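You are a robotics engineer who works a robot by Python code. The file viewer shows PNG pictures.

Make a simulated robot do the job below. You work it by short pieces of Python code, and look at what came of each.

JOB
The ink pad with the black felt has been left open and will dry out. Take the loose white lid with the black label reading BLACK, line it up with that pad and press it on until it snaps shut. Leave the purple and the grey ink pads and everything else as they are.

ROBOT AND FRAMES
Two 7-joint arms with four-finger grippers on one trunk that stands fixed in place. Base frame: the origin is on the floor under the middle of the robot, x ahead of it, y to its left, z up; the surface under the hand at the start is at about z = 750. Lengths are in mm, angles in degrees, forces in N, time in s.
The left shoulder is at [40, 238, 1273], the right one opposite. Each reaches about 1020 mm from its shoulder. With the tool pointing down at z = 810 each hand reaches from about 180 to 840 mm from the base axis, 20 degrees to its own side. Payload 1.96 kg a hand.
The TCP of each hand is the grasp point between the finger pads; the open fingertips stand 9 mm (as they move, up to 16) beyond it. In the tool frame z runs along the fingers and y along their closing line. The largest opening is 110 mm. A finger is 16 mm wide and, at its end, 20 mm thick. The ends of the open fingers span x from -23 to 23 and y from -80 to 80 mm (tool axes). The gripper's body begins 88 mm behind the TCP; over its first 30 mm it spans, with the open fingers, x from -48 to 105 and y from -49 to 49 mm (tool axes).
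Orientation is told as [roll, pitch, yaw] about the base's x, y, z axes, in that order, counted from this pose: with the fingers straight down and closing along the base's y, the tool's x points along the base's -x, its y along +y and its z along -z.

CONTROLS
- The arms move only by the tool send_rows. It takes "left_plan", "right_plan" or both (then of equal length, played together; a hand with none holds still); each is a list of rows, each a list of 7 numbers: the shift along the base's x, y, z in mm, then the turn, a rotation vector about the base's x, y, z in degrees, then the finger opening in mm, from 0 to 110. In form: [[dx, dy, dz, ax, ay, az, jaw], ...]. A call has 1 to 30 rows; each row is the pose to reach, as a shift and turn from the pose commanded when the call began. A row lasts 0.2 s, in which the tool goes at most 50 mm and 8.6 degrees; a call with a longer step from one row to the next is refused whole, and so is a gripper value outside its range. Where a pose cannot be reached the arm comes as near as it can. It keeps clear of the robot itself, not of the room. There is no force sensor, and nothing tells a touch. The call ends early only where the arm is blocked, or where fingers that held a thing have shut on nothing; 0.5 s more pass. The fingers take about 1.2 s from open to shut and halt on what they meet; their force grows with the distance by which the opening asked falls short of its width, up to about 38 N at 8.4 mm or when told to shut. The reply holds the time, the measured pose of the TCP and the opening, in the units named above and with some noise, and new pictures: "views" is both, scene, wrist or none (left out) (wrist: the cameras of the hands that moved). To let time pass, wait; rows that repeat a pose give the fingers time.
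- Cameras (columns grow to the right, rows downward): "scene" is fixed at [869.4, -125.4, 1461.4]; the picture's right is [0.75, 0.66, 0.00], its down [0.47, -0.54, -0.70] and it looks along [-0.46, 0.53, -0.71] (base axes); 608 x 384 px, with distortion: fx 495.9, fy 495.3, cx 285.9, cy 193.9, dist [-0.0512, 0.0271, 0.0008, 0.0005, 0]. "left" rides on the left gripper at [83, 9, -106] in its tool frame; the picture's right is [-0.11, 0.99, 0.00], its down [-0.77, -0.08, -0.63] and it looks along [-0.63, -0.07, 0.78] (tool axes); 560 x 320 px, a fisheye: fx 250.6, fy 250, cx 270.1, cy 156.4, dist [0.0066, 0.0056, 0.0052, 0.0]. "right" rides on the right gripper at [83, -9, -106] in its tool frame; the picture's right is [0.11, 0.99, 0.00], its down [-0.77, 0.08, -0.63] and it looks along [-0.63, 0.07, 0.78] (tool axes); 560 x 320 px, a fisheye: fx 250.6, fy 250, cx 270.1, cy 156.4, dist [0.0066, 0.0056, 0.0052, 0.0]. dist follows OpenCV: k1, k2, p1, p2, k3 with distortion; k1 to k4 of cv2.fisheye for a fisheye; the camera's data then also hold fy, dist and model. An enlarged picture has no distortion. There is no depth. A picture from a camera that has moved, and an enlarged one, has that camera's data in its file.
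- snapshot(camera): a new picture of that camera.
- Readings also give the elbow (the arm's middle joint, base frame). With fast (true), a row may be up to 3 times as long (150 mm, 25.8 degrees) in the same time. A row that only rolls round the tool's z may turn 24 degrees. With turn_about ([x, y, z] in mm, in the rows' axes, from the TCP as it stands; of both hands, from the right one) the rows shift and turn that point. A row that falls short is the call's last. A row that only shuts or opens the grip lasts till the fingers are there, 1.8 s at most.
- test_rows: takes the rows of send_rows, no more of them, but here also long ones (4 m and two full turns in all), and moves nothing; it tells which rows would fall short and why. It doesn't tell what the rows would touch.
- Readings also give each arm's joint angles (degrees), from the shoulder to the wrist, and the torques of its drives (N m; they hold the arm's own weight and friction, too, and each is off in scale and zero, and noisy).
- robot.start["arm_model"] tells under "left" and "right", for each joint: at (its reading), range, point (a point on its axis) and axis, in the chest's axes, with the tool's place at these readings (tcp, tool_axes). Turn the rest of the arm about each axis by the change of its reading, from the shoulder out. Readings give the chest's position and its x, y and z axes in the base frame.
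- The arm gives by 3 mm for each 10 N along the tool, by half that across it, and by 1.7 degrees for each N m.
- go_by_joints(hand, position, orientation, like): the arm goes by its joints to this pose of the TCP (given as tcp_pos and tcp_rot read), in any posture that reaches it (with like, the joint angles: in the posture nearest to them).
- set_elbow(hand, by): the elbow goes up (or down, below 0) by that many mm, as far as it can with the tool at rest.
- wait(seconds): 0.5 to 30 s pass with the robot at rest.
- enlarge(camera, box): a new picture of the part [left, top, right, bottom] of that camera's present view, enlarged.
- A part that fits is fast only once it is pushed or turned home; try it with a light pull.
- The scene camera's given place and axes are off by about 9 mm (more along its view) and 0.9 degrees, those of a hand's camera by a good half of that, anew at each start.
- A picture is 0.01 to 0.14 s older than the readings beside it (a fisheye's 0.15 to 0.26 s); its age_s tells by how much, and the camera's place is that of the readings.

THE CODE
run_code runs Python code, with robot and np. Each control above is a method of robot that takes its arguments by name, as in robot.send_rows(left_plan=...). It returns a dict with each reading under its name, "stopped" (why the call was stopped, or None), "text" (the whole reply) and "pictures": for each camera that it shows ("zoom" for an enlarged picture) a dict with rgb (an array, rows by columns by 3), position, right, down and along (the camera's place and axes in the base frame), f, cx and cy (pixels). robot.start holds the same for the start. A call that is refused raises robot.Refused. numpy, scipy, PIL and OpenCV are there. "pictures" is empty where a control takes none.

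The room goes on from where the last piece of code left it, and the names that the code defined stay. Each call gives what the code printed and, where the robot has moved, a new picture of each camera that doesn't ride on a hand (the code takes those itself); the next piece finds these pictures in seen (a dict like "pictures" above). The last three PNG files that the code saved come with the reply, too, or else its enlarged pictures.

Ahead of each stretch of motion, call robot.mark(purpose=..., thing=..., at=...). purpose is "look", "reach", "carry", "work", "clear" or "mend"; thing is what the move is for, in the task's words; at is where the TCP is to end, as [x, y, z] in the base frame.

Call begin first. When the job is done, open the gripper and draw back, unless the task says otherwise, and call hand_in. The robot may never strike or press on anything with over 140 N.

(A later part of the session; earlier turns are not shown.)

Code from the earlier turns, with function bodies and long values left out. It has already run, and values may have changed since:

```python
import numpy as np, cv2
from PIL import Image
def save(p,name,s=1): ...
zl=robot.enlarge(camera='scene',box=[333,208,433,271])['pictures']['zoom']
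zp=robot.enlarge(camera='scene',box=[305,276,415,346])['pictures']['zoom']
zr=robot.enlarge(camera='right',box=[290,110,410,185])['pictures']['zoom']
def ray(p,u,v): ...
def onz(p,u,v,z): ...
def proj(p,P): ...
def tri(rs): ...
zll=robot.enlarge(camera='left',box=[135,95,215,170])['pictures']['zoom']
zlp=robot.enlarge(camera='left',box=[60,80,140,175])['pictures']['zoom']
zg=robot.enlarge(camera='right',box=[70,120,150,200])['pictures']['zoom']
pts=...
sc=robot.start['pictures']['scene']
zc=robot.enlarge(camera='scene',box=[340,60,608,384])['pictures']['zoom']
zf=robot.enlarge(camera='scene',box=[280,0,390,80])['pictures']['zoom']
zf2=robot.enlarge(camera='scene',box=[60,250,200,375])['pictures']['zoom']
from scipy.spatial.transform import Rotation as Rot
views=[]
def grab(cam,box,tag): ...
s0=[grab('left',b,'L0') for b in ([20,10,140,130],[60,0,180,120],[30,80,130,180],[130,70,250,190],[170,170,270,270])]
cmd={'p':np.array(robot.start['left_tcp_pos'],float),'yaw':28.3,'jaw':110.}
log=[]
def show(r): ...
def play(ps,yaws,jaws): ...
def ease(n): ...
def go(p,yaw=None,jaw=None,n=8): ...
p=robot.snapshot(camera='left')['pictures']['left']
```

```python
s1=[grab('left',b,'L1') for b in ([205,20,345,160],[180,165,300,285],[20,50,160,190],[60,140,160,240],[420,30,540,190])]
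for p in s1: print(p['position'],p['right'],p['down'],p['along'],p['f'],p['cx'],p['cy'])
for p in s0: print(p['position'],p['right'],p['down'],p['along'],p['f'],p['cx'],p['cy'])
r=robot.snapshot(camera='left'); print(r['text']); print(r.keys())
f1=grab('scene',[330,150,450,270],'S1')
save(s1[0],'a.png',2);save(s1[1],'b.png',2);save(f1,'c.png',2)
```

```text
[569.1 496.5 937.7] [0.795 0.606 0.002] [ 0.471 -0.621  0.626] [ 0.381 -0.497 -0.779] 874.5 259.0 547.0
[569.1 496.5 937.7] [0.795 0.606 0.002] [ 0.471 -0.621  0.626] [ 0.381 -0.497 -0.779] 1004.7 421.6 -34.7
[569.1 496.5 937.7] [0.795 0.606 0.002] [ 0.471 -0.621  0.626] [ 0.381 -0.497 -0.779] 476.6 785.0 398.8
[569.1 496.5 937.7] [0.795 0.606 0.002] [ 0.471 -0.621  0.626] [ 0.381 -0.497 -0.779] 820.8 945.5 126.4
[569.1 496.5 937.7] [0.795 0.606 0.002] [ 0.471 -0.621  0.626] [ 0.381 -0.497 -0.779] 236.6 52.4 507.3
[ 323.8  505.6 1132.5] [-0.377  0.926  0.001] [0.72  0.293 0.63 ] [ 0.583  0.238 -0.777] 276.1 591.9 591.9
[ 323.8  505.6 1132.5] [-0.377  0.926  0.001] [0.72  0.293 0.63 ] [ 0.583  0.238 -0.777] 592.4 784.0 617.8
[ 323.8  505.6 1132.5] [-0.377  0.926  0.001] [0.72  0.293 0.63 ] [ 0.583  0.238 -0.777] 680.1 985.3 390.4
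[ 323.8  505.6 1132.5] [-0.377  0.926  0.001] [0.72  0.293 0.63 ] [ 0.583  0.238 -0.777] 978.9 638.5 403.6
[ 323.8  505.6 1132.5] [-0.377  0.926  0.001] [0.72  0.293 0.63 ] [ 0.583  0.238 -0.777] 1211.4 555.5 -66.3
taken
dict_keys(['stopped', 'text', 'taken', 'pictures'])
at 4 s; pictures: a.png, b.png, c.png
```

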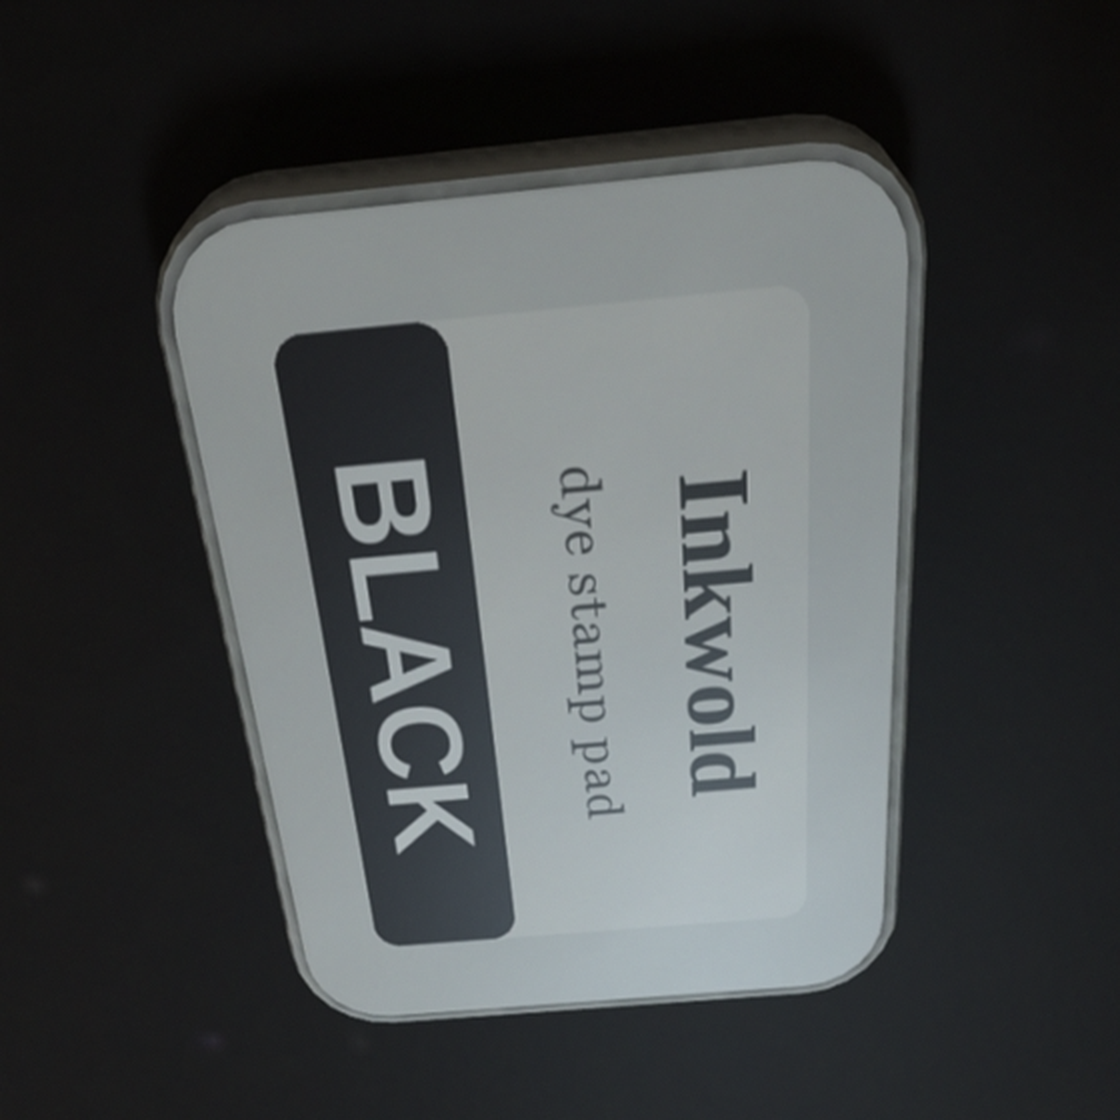

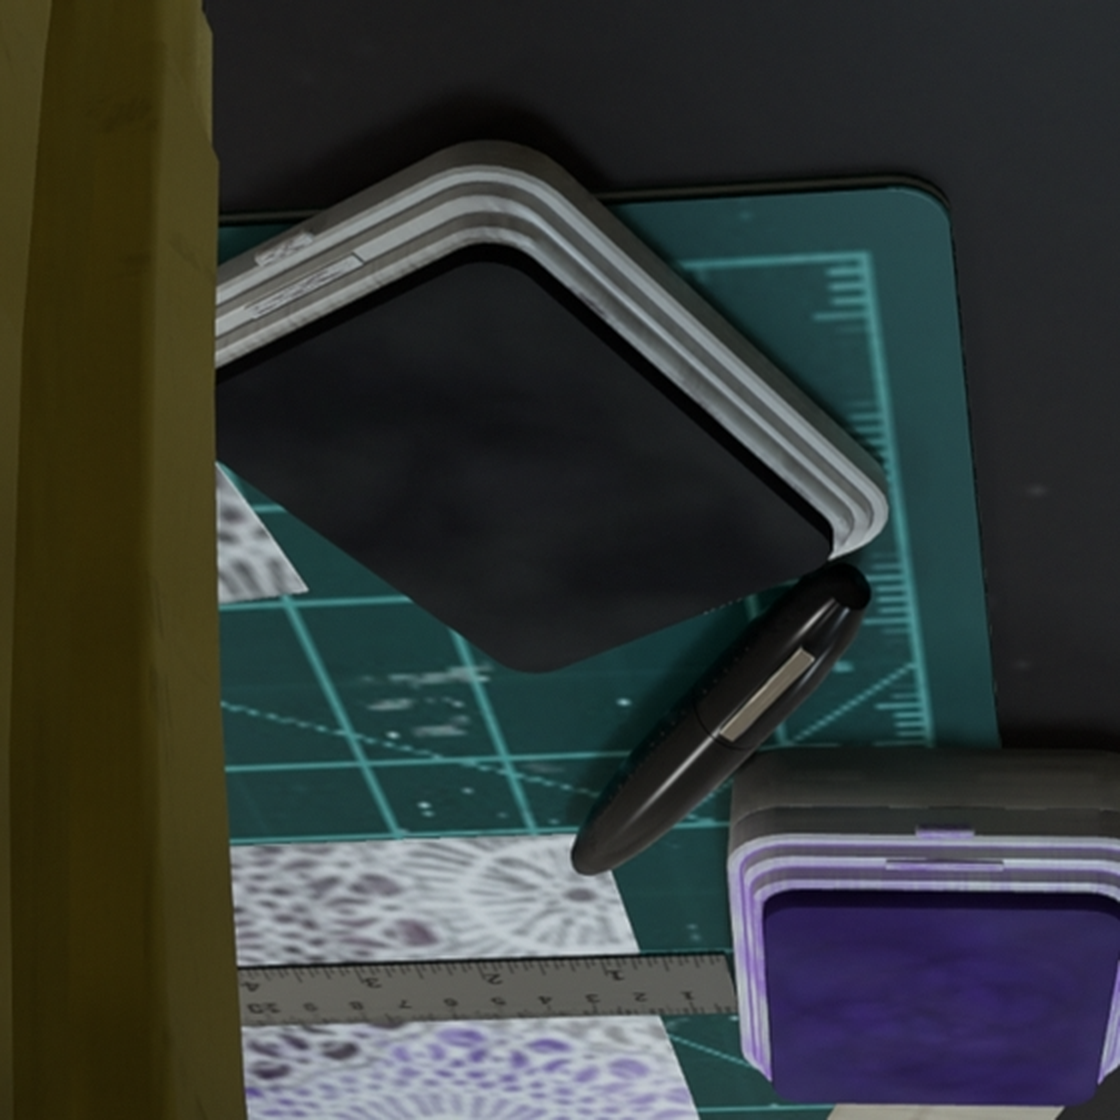

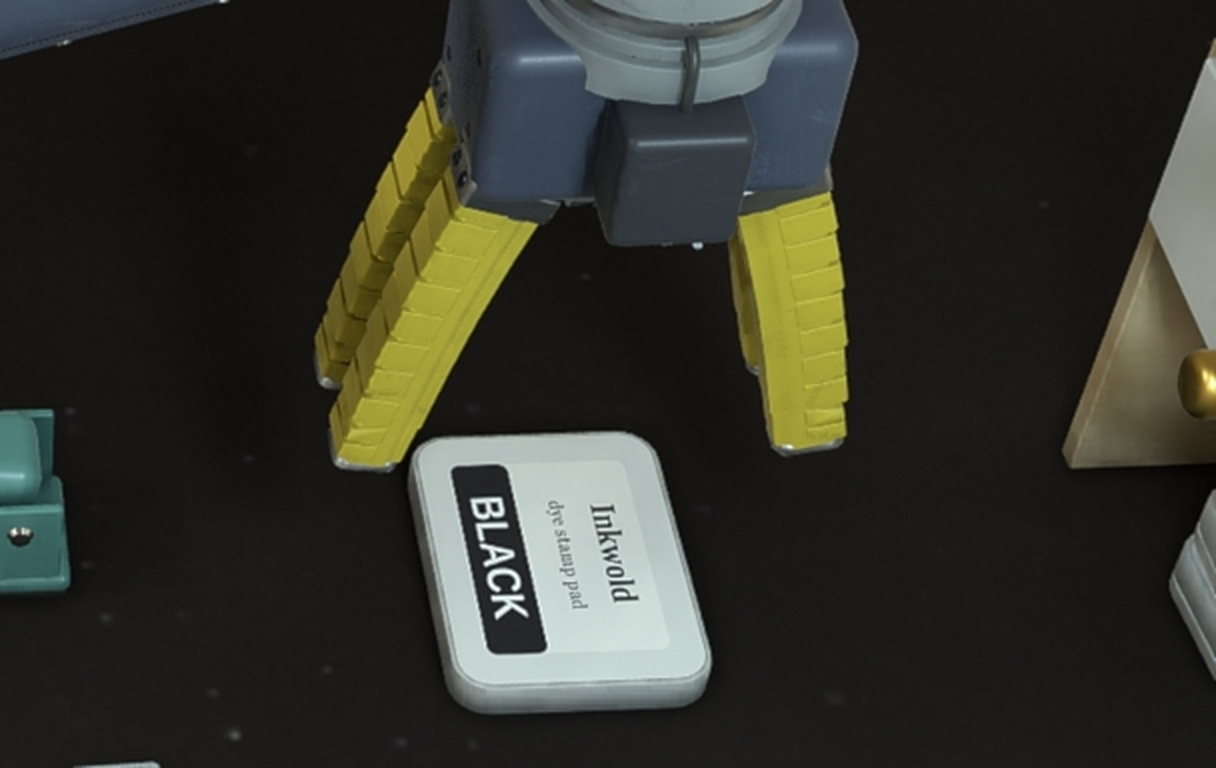

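```python
from scipy.optimize import least_squares
for z,c,t in [(zp,'scene','S'),(zl,'scene','S'),(zf,'scene','S'),(zf2,'scene','S'),(zr,'right','R0'),(zlp,'left','L0'),(zll,'left','L0')]: z['cam']=c; z['tag']=t
A,B=s1[0],s1[1]
pts={'paperA':(None,[(zp,135,88),(zr,792,353),(zlp,690,299)]),
'paperB':(None,[(zp,324,651),(zr,356,476),(zlp,421,535),(B,308,591)]),
'spot1':('table',[(zp,236,146),(zr,737,407),(zlp,732,374)]),
'spot2':('table',[(zp,268,64),(zlp,812,377)]),
'clip1':(None,[(zp,813,750),(zr,262,728),(zlp,548,827),(B,726,737)]),
'clip2':(None,[(zp,889,602),(zr,354,760),(zlp,677,847),(B,808,651)]),
'lidB':('lid',[(zl,490,241),(zll,677,490),(A,425,459)]),
'lidB2':('lid',[(zl,431,241),(zll,647,438),(A,333,467)]),
'lidK':('lid',[(zl,541,469),(A,474,848)]),
'lidK2':('lid',[(zl,481,473),(A,399,855)]),
'lidI':('lid',[(zl,704,256),(zll,776,669),(A,746,470)]),
'lidd':('lid',[(zl,750,436),(zll,581,734),(A,755,788)]),
'spot3':('table',[(zl,437,73),(zll,965,353)]),
'spot4':('table',[(zl,876,263),(zll,936,760),(A,1030,340)]),
'spot5':('table',[(zl,158,568),(zll,165,237),(A,33,884)]),
'spot6':('table',[(zl,299,706),(A,210,1041)]),
'spot7':('table',[(zl,436,710),(A,358,1043)]),
'spot8':('table',[(zp,1103,566),(B,1036,490),(zr,389,808)]),
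'g0':('mat',[(zp,890,222),(B,866,256)]),
'dot':('mat',[(B,623,702),(zr,199,634),(zlp,475,739)]),
'g1':('mat',[(B,295,603),(zp,291,694),(zr,331,457),(zlp,389,519)]),
'g2':('mat',[(zp,470,688),(zr,330,548),(zlp,488,613)]),
'g3':('mat',[(B,504,758),(zr,127,568),(zlp,324,683)]),
'g4':('mat',[(B,365,764),(zr,119,484),(zlp,253,577)]),
'm2':(None,[(B,581,895),(zlp,198,757)]),
'm1':(None,[(zr,712,119),(zlp,320,45)]),
}
def Rc(p):
    M=np.stack([p['right'],p['down'],p['along']],1); U,_,V=np.linalg.svd(M); return U@V
def corr(p,mount,dp=None):
    R=Rc(p); pos=p['position']+R@mount[:3]; R=R@Rot.from_rotvec(np.radians(mount[3:])).as_matrix()
    if dp is not None:
        pos=pos+dp[:3]; R=Rot.from_rotvec(np.radians(dp[3:])).as_matrix()@R
    q=dict(p); q.update(position=pos,right=R[:,0],down=R[:,1],along=R[:,2]); return q
def BA(pts,extra=None,verbose=True):
    cams=['scene','left','right']; tags=sorted({o[0]['tag'] for g,os in pts.values() for o in os if o[0]['cam']!='scene'})
    groups=sorted({g for g,_ in pts.values() if g}); names=list(pts)
    P0=np.array([tri([ray(p,(u-.5)/2,(w-.5)/2) for p,u,w in pts[k][1]])[0] for k in names])
    x0=np.r_[np.zeros(18+6*len(tags)),[np.mean([P0[i,2] for i,k in enumerate(names) if pts[k][0]==g]) for g in groups],P0.ravel()]
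    def un(x):
        m={c:x[6*i:6*i+6] for i,c in enumerate(cams)}; d={t:x[18+6*i:24+6*i] for i,t in enumerate(tags)}
        o=18+6*len(tags); return m,d,dict(zip(groups,x[o:o+len(groups)])),dict(zip(names,x[o+len(groups):].reshape(-1,3)))
    def res(x,pr=False):
        m,d,g,P=un(x); out=[m['scene']/[5,5,8,.5,.5,.5],m['left']/[3,3,3,.3,.3,.3],m['right']/[3,3,3,.3,.3,.3]]
        out+=[v/[.5,.5,.5,.1,.1,.1] for v in d.values()]
        cache={}
        for k in names:
            gr,os=pts[k]
            if gr: out.append([(P[k][2]-g[gr])/.1])
            es=[]
            for p,u,w in os:
                if id(p) not in cache: cache[id(p)]=corr(p,m[p['cam']],d.get(p['tag']))
                e=proj(cache[id(p)],P[k])[0]-[(u-.5)/2,(w-.5)/2]; out.append(e/.8); es.append(e.round(1).tolist())
            if pr: print(k,P[k].round(1),es)
        if extra: out.append(extra(m,d,g,P))
        return np.concatenate(out)
    s=least_squares(res,x0,loss='soft_l1',f_scale=2,x_scale='jac')
    if verbose: res(s.x,True)
    sd=un(np.sqrt(np.diag(np.linalg.inv(s.jac.T@s.jac))))
    m,d,g,P=un(s.x); print(m,d,g,sd[0],sd[2],sep='\n'); return m,d,g,P
M,D,G,PP=BA(pts)
fa=grab('left',[125,95,215,185],'L1');fb=grab('left',[335,75,425,165],'L1');fc=grab('scene',[340,180,430,237],'S')
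save(fa,'a.png',2);save(fb,'b.png',2);save(fc,'c.png',2)
```

```text
paperA [593.9 272.7 747.8] [[-0.5, 0.1], [0.0, 0.1], [0.2, 0.4]]
paperB [676.6 213.2 748. ] [[-0.1, -0.2], [-0.2, 0.3], [-0.0, -0.7], [0.4, 0.1]]
spot1 [611.6 277.  743.6] [[0.4, 0.3], [0.3, -0.6], [0.0, -0.0]]
spot2 [605.8 292.8 743.6] [[-0.1, 0.2], [0.2, -0.0]]
clip1 [742.4 239.5 761.7] [[-0.6, 0.1], [0.4, -0.1], [0.0, -0.3], [1.1, 0.4]]
clip2 [737.8 267.  761.1] [[0.4, -0.5], [-0.8, 0.0], [-0.4, -0.5], [-0.0, -0.2]]
lidB [599.4 439.3 755.1] [[0.4, 0.0], [1.1, -0.0], [-0.5, 0.6]]
lidB2 [592.4 433.1 755.1] [[0.1, 0.2], [-1.1, 0.2], [0.1, -0.8]]
lidK [630.8 405.9 755.1] [[-0.1, 0.2], [0.1, -0.2]]
lidK2 [624.3 399.6 755.1] [[0.2, -0.1], [-0.2, 0.1]]
lidI [626.2 458.7 755.1] [[-0.1, -0.7], [0.3, -0.8], [0.4, 0.7]]
lidd [651.5 432.2 755.1] [[0.5, 0.3], [0.2, 0.4], [-0.8, -0.2]]
spot3 [567.5 473.  743.6] [[-1.1, -0.1], [0.1, 1.1]]
spot4 [643.8 484.8 743.6] [[0.2, -0.2], [-1.0, -0.5], [0.3, -0.3]]
spot5 [593.2 360.9 743.6] [[0.0, -0.5], [0.3, -0.3], [0.0, 0.8]]
spot6 [624.3 353.5 743.6] [[-0.2, -0.3], [0.2, 0.3]]
spot7 [640.4 366.  743.6] [[-0.1, 0.4], [0.1, -0.4]]
spot8 [755.3 302.6 743.6] [[-0.4, 0.4], [0.2, -0.4], [0.2, 0.6]]
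g0 [699.1 331.  746.4] [[-0.0, 1.0], [-0.0, -1.2]]
dot [736.4 215.3 746.4] [[0.2, -0.2], [-0.2, 0.2], [-0.1, -0.5]]
g1 [676.9 205.7 746.3] [[-2.2, 0.2], [1.2, -0.4], [-0.2, 0.9], [-0.6, 0.1]]
g2 [696.  223.2 746.4] [[-0.1, 0.0], [-0.3, -1.7], [0.6, 0.8]]
g3 [730.4 185.7 746.4] [[0.1, 1.1], [-0.8, -0.2], [2.2, -2.2]]
g4 [711.2 169.2 746.3] [[-0.1, -0.7], [2.1, 0.4], [-12.0, 6.0]]
m2 [768.7 152.2 746.4] [[0.0, 0.1], [0.0, -0.1]]
m1 [565.6 211.6 747.6] [[0.1, -0.3], [-0.0, 0.3]]
{'scene': array([  1.591,   5.555, -13.865,   0.118,   0.031,   0.295]), 'left': array([ 0.311,  1.028,  3.687,  0.328, -0.237, -0.547]), 'right': array([ 1.399, -1.252, -4.407,  0.009,  0.181, -0.099])}
{'L0': array([ 0.067,  0.065, -0.263,  0.005,  0.081, -0.089]), 'L1': array([-0.026, -0.009,  0.209, -0.083,  0.043,  0.117]), 'R0': array([-0.095, -0.019,  0.055,  0.006,  0.005,  0.021])}
{'lid': np.float64(755.0993699062547), 'mat': np.float64(746.3725361723675), 'table': np.float64(743.6196158136354)}
{'scene': array([3.117, 3.132, 4.087, 0.157, 0.184, 0.208]), 'left': array([1.365, 1.861, 2.155, 0.127, 0.167, 0.186]), 'right': array([2.341, 2.213, 2.441, 0.21 , 0.233, 0.205])}
{'lid': np.float64(2.961441105890249), 'mat': np.float64(2.967339636709888), 'table': np.float64(2.9832723102353818)}
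at 4 s; pictures: a.png, b.png, c.png
```

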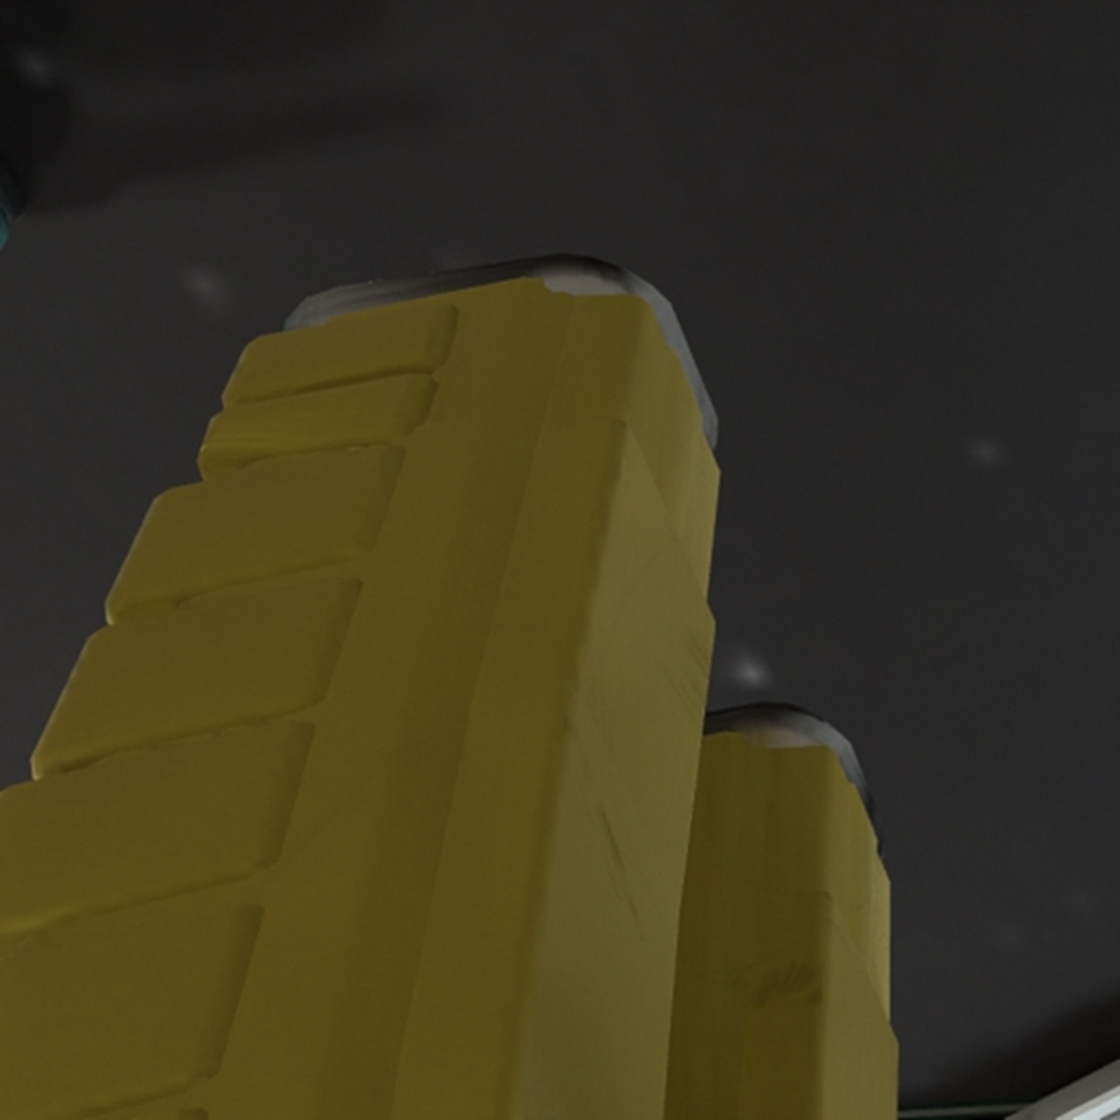

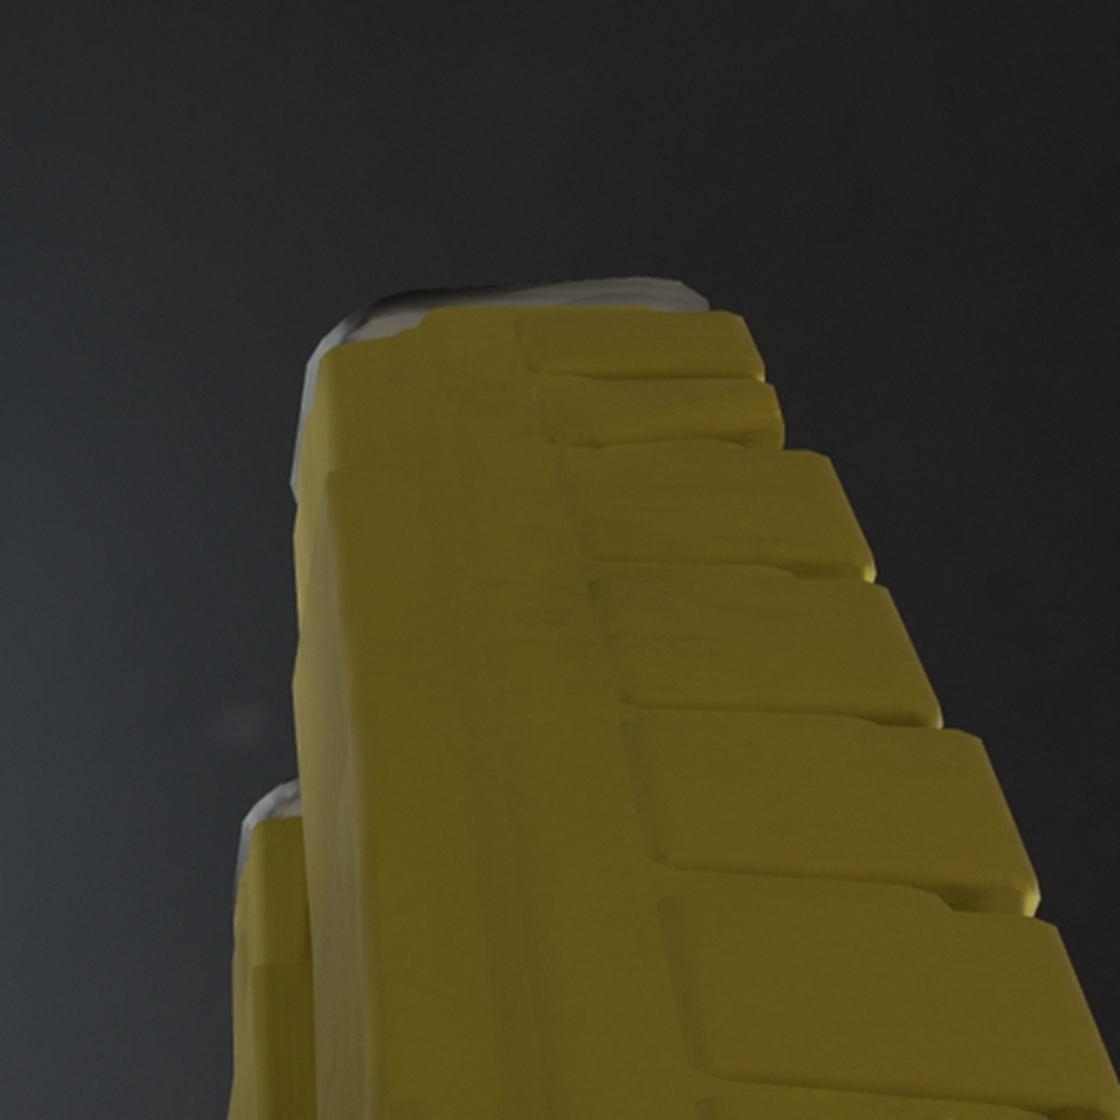

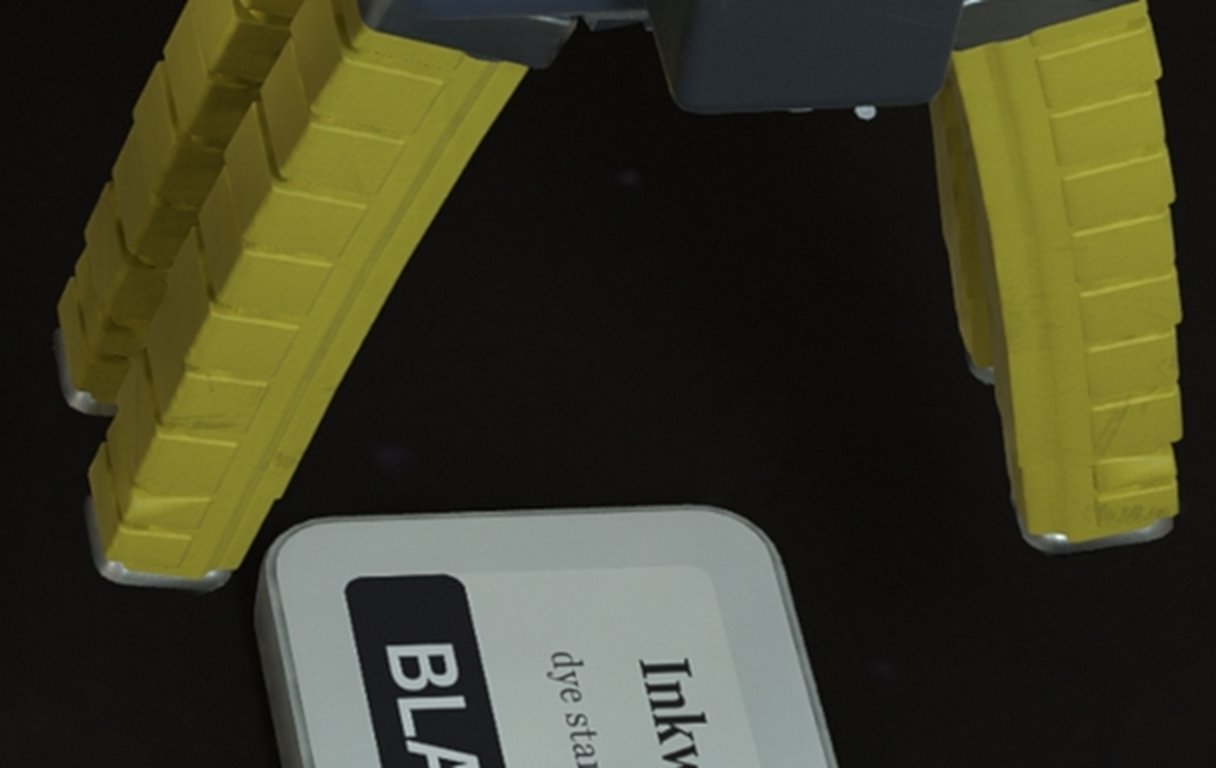

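```python
R0=np.diag([-1.,1,-1])
def Rtool(rot): return Rot.from_euler('xyz',rot,degrees=True).as_matrix()@R0
tool={'L0':(np.array(robot.start['left_tcp_pos']),Rtool(robot.start['left_tcp_rot']),s0[0]['position']),
      'R0':(np.array(robot.start['right_tcp_pos']),Rtool(robot.start['right_tcp_rot']),zr['position']),
      'L1':(np.array(log[0][1]['left_tcp_pos']),Rtool(log[0][1]['left_tcp_rot']),A['position'])}
for t,p in (('L0',zll),('L1',A),('R0',zr)):
    print(tool[t][1].T@(p['position']-tool[t][0]),(tool[t][1].T@Rc(p)).T.ravel())
def toolpt(t,d,X):
    T,R,C=tool[t]; P=T+R@np.array(X,float)
    return C+d[t][:3]+Rot.from_rotvec(np.radians(d[t][3:])).as_matrix()@(P-C)
pts['g4']=('mat',[(B,365,764),(zr,119,484)])
fing={'F1':[(637,296),(327,349),(234,569),(1030,536)],'F2':[(623,421),(330,471),(279,498),(1022,466)],
'k1':[(440,368),(532,372),(190,536),(1098,490)],'k3':[(360,558),(588,561),(237,443),(1093,408)],
'k4':[(320,708),(630,702),(266,384),(1088,350)],'k5':[(270,868),(662,862),(297,327),(1082,293)],'k6':[(212,1078),(705,1070),(332,265),(1073,234)]}
sg=[(1,-1),(1,1),(-1,-1),(-1,1)]
def fingres(m,d,g,P,pr=False):
    T=toolpt('L1',d,[0,0,0]); R=np.stack([toolpt('L1',d,e)-T for e in np.eye(3)],1)
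    cs=[corr(fa,m['left'],d['L1']),corr(fb,m['left'],d['L1']),corr(fc,m['scene'])]; cs.append(cs[2])
    out=[]
    for k,uv in fing.items():
        rs=[]
        for c,(u,v),s in zip(cs,uv,sg):
            o,dd=ray(c,(u-.5)/2,(v-.5)/2); S=np.array([s[0],s[1],1]); rs.append((S*(R.T@(o-T)),S*(R.T@dd)))
        X,e=tri(rs)
        if pr: print(k,X,e)
        out+=[np.cross(X-o,dd)/.5 for o,dd in rs]+[[(X[0]-22.3)/1.5]]
    return np.concatenate(out)
M,D,G,PP=BA(pts,fingres,False); fingres(M,D,G,PP,True)
def C(p): return corr(p,M[p['cam']],D.get(p['tag']))
# lowest points of the open fingertips at the start, assuming |y|=70
for z,t,uvs in ((zf,'L0',[(402,679),(565,697)]),(zf2,'R0',[(530,637),(715,676)])):
    T=toolpt(t,D,[0,0,0]);R=tool[t][1]
    for u,v in uvs:
        o,d=ray(C(z),u/2,v/2);o=R.T@(o-T);d=R.T@d
        print(t,[ (o+d*(y-o[1])/d[1]).round(1) for y in (-60,-70,-78)])
```

```text
[  82.866   10.206 -107.4  ] [-0.107  0.994 -0.001 -0.772 -0.083 -0.63  -0.626 -0.067  0.777]
[  83.049    9.304 -105.579] [-0.104  0.995  0.001 -0.773 -0.08  -0.629 -0.626 -0.067  0.777]
[  82.712  -10.569 -104.6  ] [ 0.108  0.994 -0.    -0.772  0.083 -0.63  -0.626  0.068  0.776]
{'scene': array([ -5.644,   5.82 , -12.781,   0.121,   0.484,   0.644]), 'left': array([ 0.866,  2.355,  4.944,  0.322, -0.628, -0.046]), 'right': array([ 0.996, -2.675, -6.333,  0.127,  0.075,  0.219])}
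{'L0': array([ 0.148, -0.013, -0.312,  0.021,  0.075, -0.035]), 'L1': array([-0.029,  0.145,  0.263, -0.142,  0.107,  0.178]), 'R0': array([-0.123, -0.05 ,  0.051,  0.009,  0.023, -0.013])}
{'lid': np.float64(755.055897737155), 'mat': np.float64(746.455235960766), 'table': np.float64(743.5870726273403)}
{'scene': array([2.221, 2.878, 3.151, 0.146, 0.136, 0.122]), 'left': array([0.336, 1.817, 2.253, 0.114, 0.116, 0.101]), 'right': array([2.085, 2.351, 2.571, 0.214, 0.213, 0.179])}
{'lid': np.float64(2.9911135272093796), 'mat': np.float64(3.008434356124867), 'table': np.float64(3.0011735694697133)}
F1 [21.392 52.275 13.415] [0.35, 0.31, 0.03, 0.14]
F2 [22.048 48.064 -0.89 ] [0.2, 0.32, 0.05, 0.34]
k1 [22.93  59.004  4.44 ] [0.21, 0.66, 0.27, 0.72]
k3 [ 23.331  54.901 -13.084] [0.26, 0.23, 0.02, 0.15]
k4 [ 23.067  52.294 -23.652] [0.28, 0.19, 0.05, 0.09]
k5 [ 23.118  49.469 -33.982] [0.11, 0.2, 0.04, 0.18]
k6 [ 23.177  46.301 -44.953] [0.11, 0.13, 0.02, 0.04]
L0 [array([ 17.3, -60. ,  20.1]), array([ 15.8, -70. ,  14. ]), array([ 14.6, -78. ,   9.2])]
L0 [array([-13.3, -60. ,  20.1]), array([-14.3, -70. ,  14. ]), array([-15.2, -78. ,   9.2])]
R0 [array([ 36.2, -60. ,  55.3]), array([ 25. , -70. ,  31.3]), array([ 16. , -78. ,  12.1])]
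R0 [array([  2.8, -60. ,  55.2]), array([ -6.7, -70. ,  31.2]), array([-14.3, -78. ,  12. ])]
at 4 s; pictures: none, as the robot has not moved
```

```python
def fingres2(m,d,g,P,pr=False):
    T=toolpt('L1',d,[0,0,0]); R=np.stack([toolpt('L1',d,e)-T for e in np.eye(3)],1)
    cs=[corr(fa,m['left'],d['L1']),corr(fb,m['left'],d['L1']),corr(fc,m['scene'])]; cs.append(cs[2])
    out=[]
    for k,uv in fing.items():
        rs=[]
        for c,(u,v),s in zip(cs,uv,sg):
            o,dd=ray(c,(u-.5)/2,(v-.5)/2); S=np.array([s[0],s[1],1]); rs.append((S*(R.T@(o-T)),S*(R.T@dd)))
        X,e=tri(rs)
        if pr: print(k,X,e)
        out+=[np.cross(X-o,dd)/.5 for o,dd in rs]+[[(X[0]-22.5)/1.5]]
        if k=='F1': out.append([(X[2]-9)/1.2])
    out.append([(g['table']-750)/3])
    return np.concatenate(out)
M,D,G,PP=BA(pts,fingres2,False); fingres2(M,D,G,PP,True)
def ortho(p,c,yaw,z,w=130,h=110,s=8):
    a=np.radians(yaw); ex=np.array([np.cos(a),np.sin(a),0]); ey=np.array([-np.sin(a),np.cos(a),0])
    X,Y=np.meshgrid((np.arange(int(w*s))-w*s/2)/s,-(np.arange(int(h*s))-h*s/2)/s)
    P=np.array([c[0],c[1],z])+X[...,None]*ex+Y[...,None]*ey
    uv=proj(p,P.reshape(-1,3)).reshape(*X.shape,2).astype(np.float32)
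    return cv2.remap(p['rgb'],uv[...,0],uv[...,1],cv2.INTER_CUBIC)
from scipy.ndimage import map_coordinates,gaussian_filter
def rr(L,W,r,n=24):
    P=[];N=[]
    for t in np.linspace(-1,1,n):
        for s in(-1,1):
            P+=[(t*(L/2-r),s*W/2),(s*L/2,t*(W/2-r))];N+=[(0,s),(s,0)]
    for a in np.radians(np.arange(9,360,18)):
        c,s=np.cos(a),np.sin(a);P.append((np.sign(c)*(L/2-r)+r*c,np.sign(s)*(W/2-r)+r*s));N.append((c,s))
    return np.c_[P,np.zeros(len(P))],np.c_[N,np.zeros(len(P))]
def place(q,tilt=(0,0)):
    x,y,z,yaw,L,W,r=q;P,N=rr(L,W,r);R=(Rot.from_euler('z',yaw,degrees=True)*Rot.from_euler('xy',tilt,degrees=True)).as_matrix()
    return P@R.T+[x,y,z],N@R.T
def edges(p,P,N,rng,sign,thr=4):
    g=gaussian_filter(p['rgb'].astype(float).mean(2),0.7)
    uv=proj(p,P);T=np.cross([0,0,1],N);t=proj(p,P+T*.1)-uv;n=np.c_[t[:,1],-t[:,0]];n/=np.linalg.norm(n,axis=1)[:,None]
    n*=np.sign(((proj(p,P+N*.1)-uv)*n).sum(1))[:,None]
    s=np.arange(-rng,rng+.01,.1);Q=uv[:,None]+s[None,:,None]*n[:,None]
    f=lambda Q:map_coordinates(g,[Q[...,1],Q[...,0]],order=3,mode='nearest')
    dv=sign*(f(Q+.5*n[:,None])-f(Q-.5*n[:,None]));i=dv.argmax(1)
    ok=(dv.max(1)>thr)&(i>0)&(i<len(s)-1)&(uv[:,0]>3)&(uv[:,1]>3)&(uv[:,0]<g.shape[1]-3)&(uv[:,1]<g.shape[0]-3)
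    return uv+s[i][:,None]*n,n,ok
def fitrr(ps,q,free,sign,rngs=(5,3,2,1.5),thr=4):
    q=np.array(q,float)
    for rng in rngs:
        P,N=place(q);E=[edges(p,P,N,rng,sign,thr) for p in ps]
        def res(x):
            qq=q.copy();qq[free]=x;P,_=place(qq)
            return np.concatenate([((proj(p,P)-e)*n).sum(1)[ok] for p,(e,n,ok) in zip(ps,E)])
        s=least_squares(res,q[free],loss='cauchy',f_scale=.4);q[free]=s.x
    print(q,[int(e[2].sum()) for e in E],np.median(abs(s.fun)).round(2));return q
def over(p,qs,name,s=2):
    im=cv2.resize(p['rgb'],None,fx=s,fy=s,interpolation=cv2.INTER_CUBIC)
    for q,col in zip(qs,[(255,0,0),(0,255,0),(0,120,255),(255,255,0),(255,0,255)]):
        P=place(q)[0] if np.ndim(q)==1 else q
        for u,v in proj(p,P): cv2.circle(im,(int(round((u+.5)*s-.5)),int(round((v+.5)*s-.5))),1,col,-1)
    Image.fromarray(im).save(name)
cs=np.array([onz(C(A),u/2,v/2,G['lid']) for u,v in [(159,230),(910,150),(880,985),(313,1020)]]);print(cs,cs.mean(0))
c=cs.mean(0)
ql=fitrr([C(A)],[c[0],c[1],G['lid'],-47,np.linalg.norm(cs[0]-cs[3]),np.linalg.norm(cs[0]-cs[1]),9],[0,1,3,4,5,6],-1,rngs=(3,2,1.5,1.5))
over(C(A),[ql],'a.png');over(C(zl),[ql],'b.png')
cs=np.array([onz(C(zp),u/2,v/2,G['mat']+15) for u,v in [(272,243),(594,66),(917,450),(584,643)]]);print(cs,cs.mean(0))
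c=cs.mean(0)
Image.fromarray(np.vstack([np.hstack([ortho(C(p),c,-18,G['mat']+15,s=5) for p in pr]) for pr in ((zp,zr),(zlp,B))])).save('c.png')
```

```text
{'scene': array([ -5.354,   3.693, -14.76 ,   0.168,   0.475,   0.653]), 'left': array([ 0.831,  4.782,  1.92 ,  0.315, -0.616, -0.043]), 'right': array([ 1.145, -1.018, -8.873,  0.052,  0.098,  0.251])}
{'L0': array([ 0.196, -0.039, -0.345,  0.018,  0.073, -0.039]), 'L1': array([-0.086,  0.149,  0.304, -0.14 ,  0.108,  0.169]), 'R0': array([-0.108, -0.036,  0.09 ,  0.017,  0.019, -0.013])}
{'lid': np.float64(759.1335749165233), 'mat': np.float64(750.5249468791333), 'table': np.float64(747.6787516877034)}
{'scene': array([2.206, 2.37 , 2.851, 0.142, 0.136, 0.122]), 'left': array([0.334, 0.747, 0.933, 0.114, 0.116, 0.101]), 'right': array([2.092, 1.96 , 1.994, 0.201, 0.215, 0.178])}
{'lid': np.float64(1.2491547734341786), 'mat': np.float64(1.3090739582035995), 'table': np.float64(1.2629319751977717)}
F1 [21.462 52.206  9.36 ] [0.33, 0.32, 0.04, 0.12]
F2 [22.123 48.001 -4.924] [0.19, 0.33, 0.04, 0.34]
k1 [23.001 58.927  0.401] [0.2, 0.67, 0.27, 0.73]
k3 [ 23.406  54.829 -17.097] [0.25, 0.23, 0.03, 0.15]
k4 [ 23.147  52.225 -27.651] [0.27, 0.2, 0.05, 0.1]
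k5 [ 23.203  49.403 -37.968] [0.1, 0.21, 0.04, 0.19]
k6 [ 23.267  46.238 -48.926] [0.11, 0.13, 0.03, 0.06]
[[567.735 440.354 759.134]
 [619.464 488.173 759.134]
 [683.297 419.219 759.134]
 [629.848 371.304 759.134]] [625.086 429.763 759.134]
[625.321 429.547 759.134 -47.317  94.23   71.084   9.581] [114] 0.1
[[632.05  254.901 765.525]
 [651.22  313.697 765.525]
 [726.549 287.979 765.525]
 [706.759 229.988 765.525]] [679.144 271.641 765.525]
at 4 s; pictures: a.png, b.png, c.png
```

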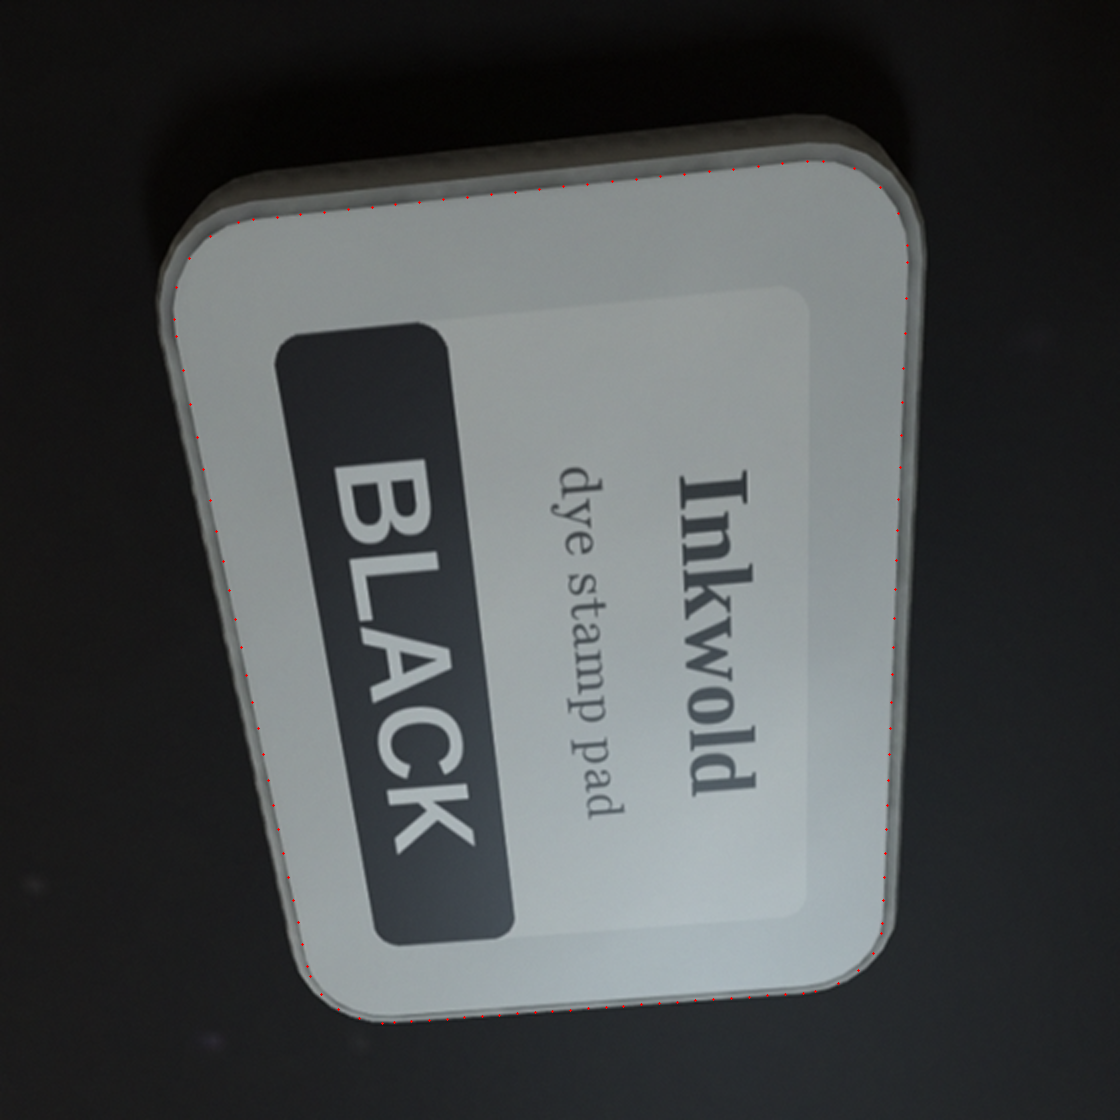

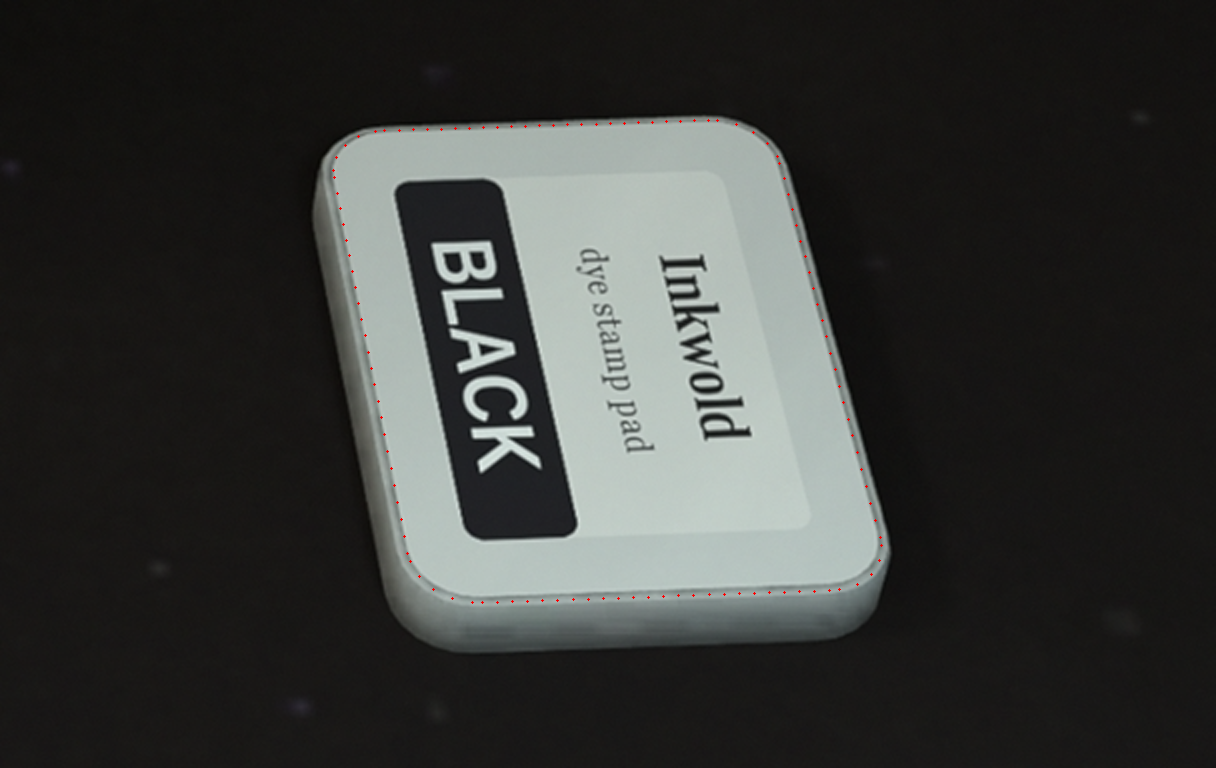

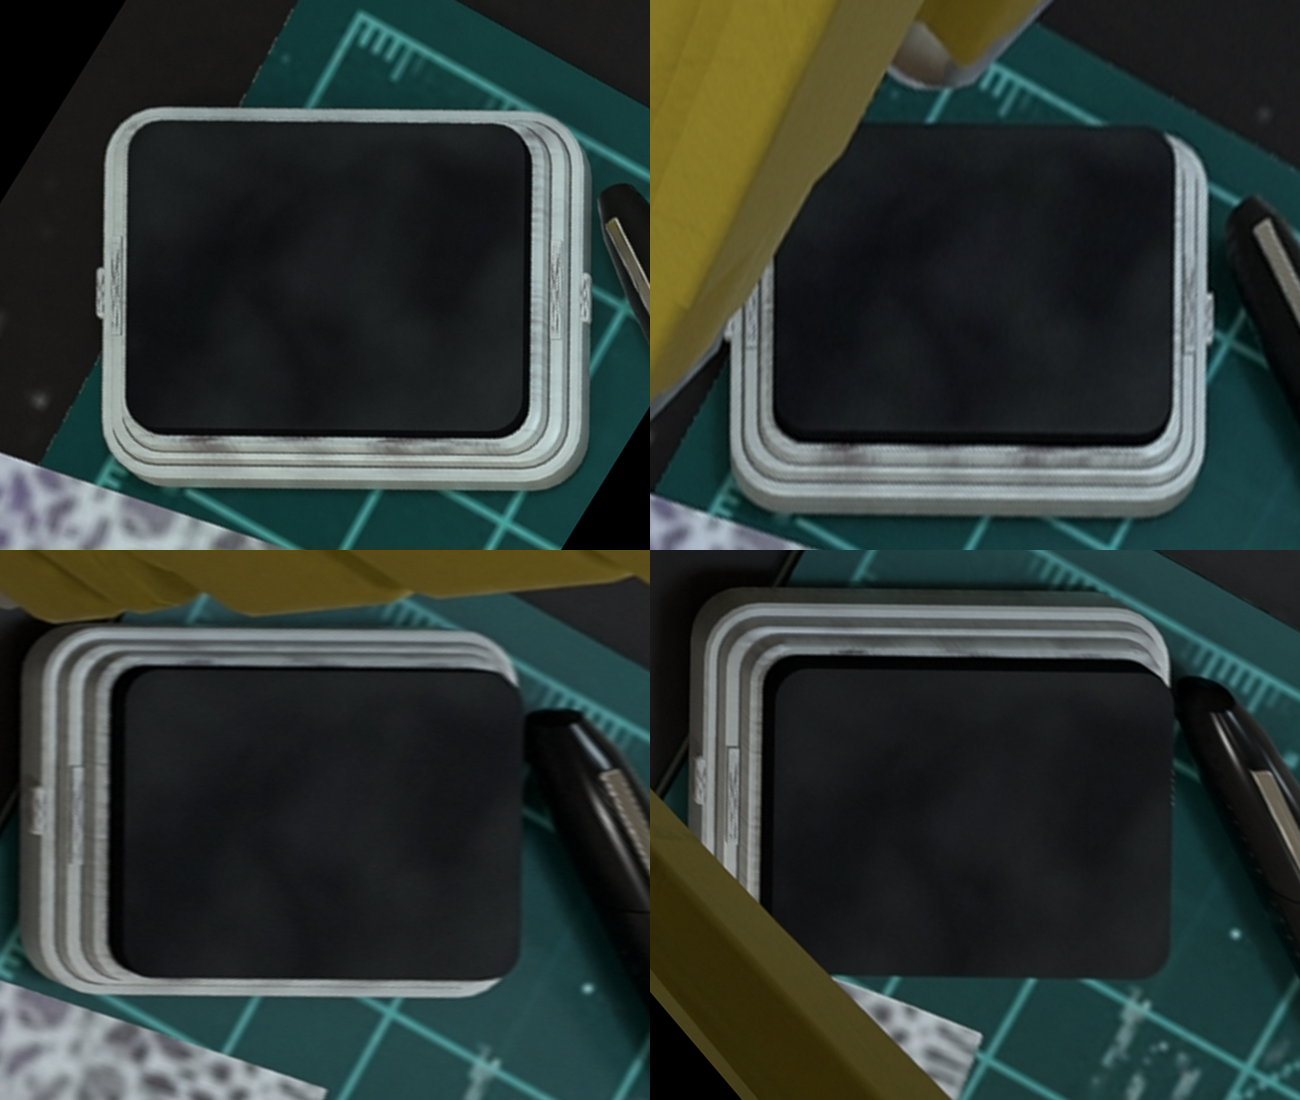

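```python
ql=fitrr([C(A),C(zl)],[625.0,429.9,G['lid'],-47.3,93.2,71.1,9.5],[0,1,3,4,5,6],-1,rngs=(1,1,1))
T1=toolpt('L1',D,[0,0,0]);off=T1-cmd['p'];print(T1,off)
tgt=np.array([ql[0],ql[1],G['table']+16.5])
robot.mark(purpose='reach',thing='white lid labelled BLACK',at=tgt.round(1).tolist())
r=go(tgt-off,-47.3,88,n=7)
A2=grab('left',[170,45,390,240],'L2'); S2=grab('scene',[330,205,440,275],'S')
tool['L2']=(np.array(r['left_tcp_pos']),Rtool(r['left_tcp_rot']),A2['position'])
print(A2['position'])
save(A2,'a.png',2);save(S2,'b.png',2)
```

```text
[624.9   429.985 759.134 -47.308  93.023  71.096   9.693] [116, 71] 0.11
[619.21  430.238 832.172] [0.21  0.238 2.172]
5.1 None [623.5, 429.6, 765.1] [0.0, -0.2, -47.3] 89.6 [54.5, -13.1, 71.7, 72.3, 92.1, 105.8, 45.0] [30.17, 1.95, -8.93, 3.55, 0.38, -0.19, -0.15] [405.1, 167.2, 1027.6]
[574.4 497.8 869.1]
at 5 s; pictures: scene, a.png, b.png
```

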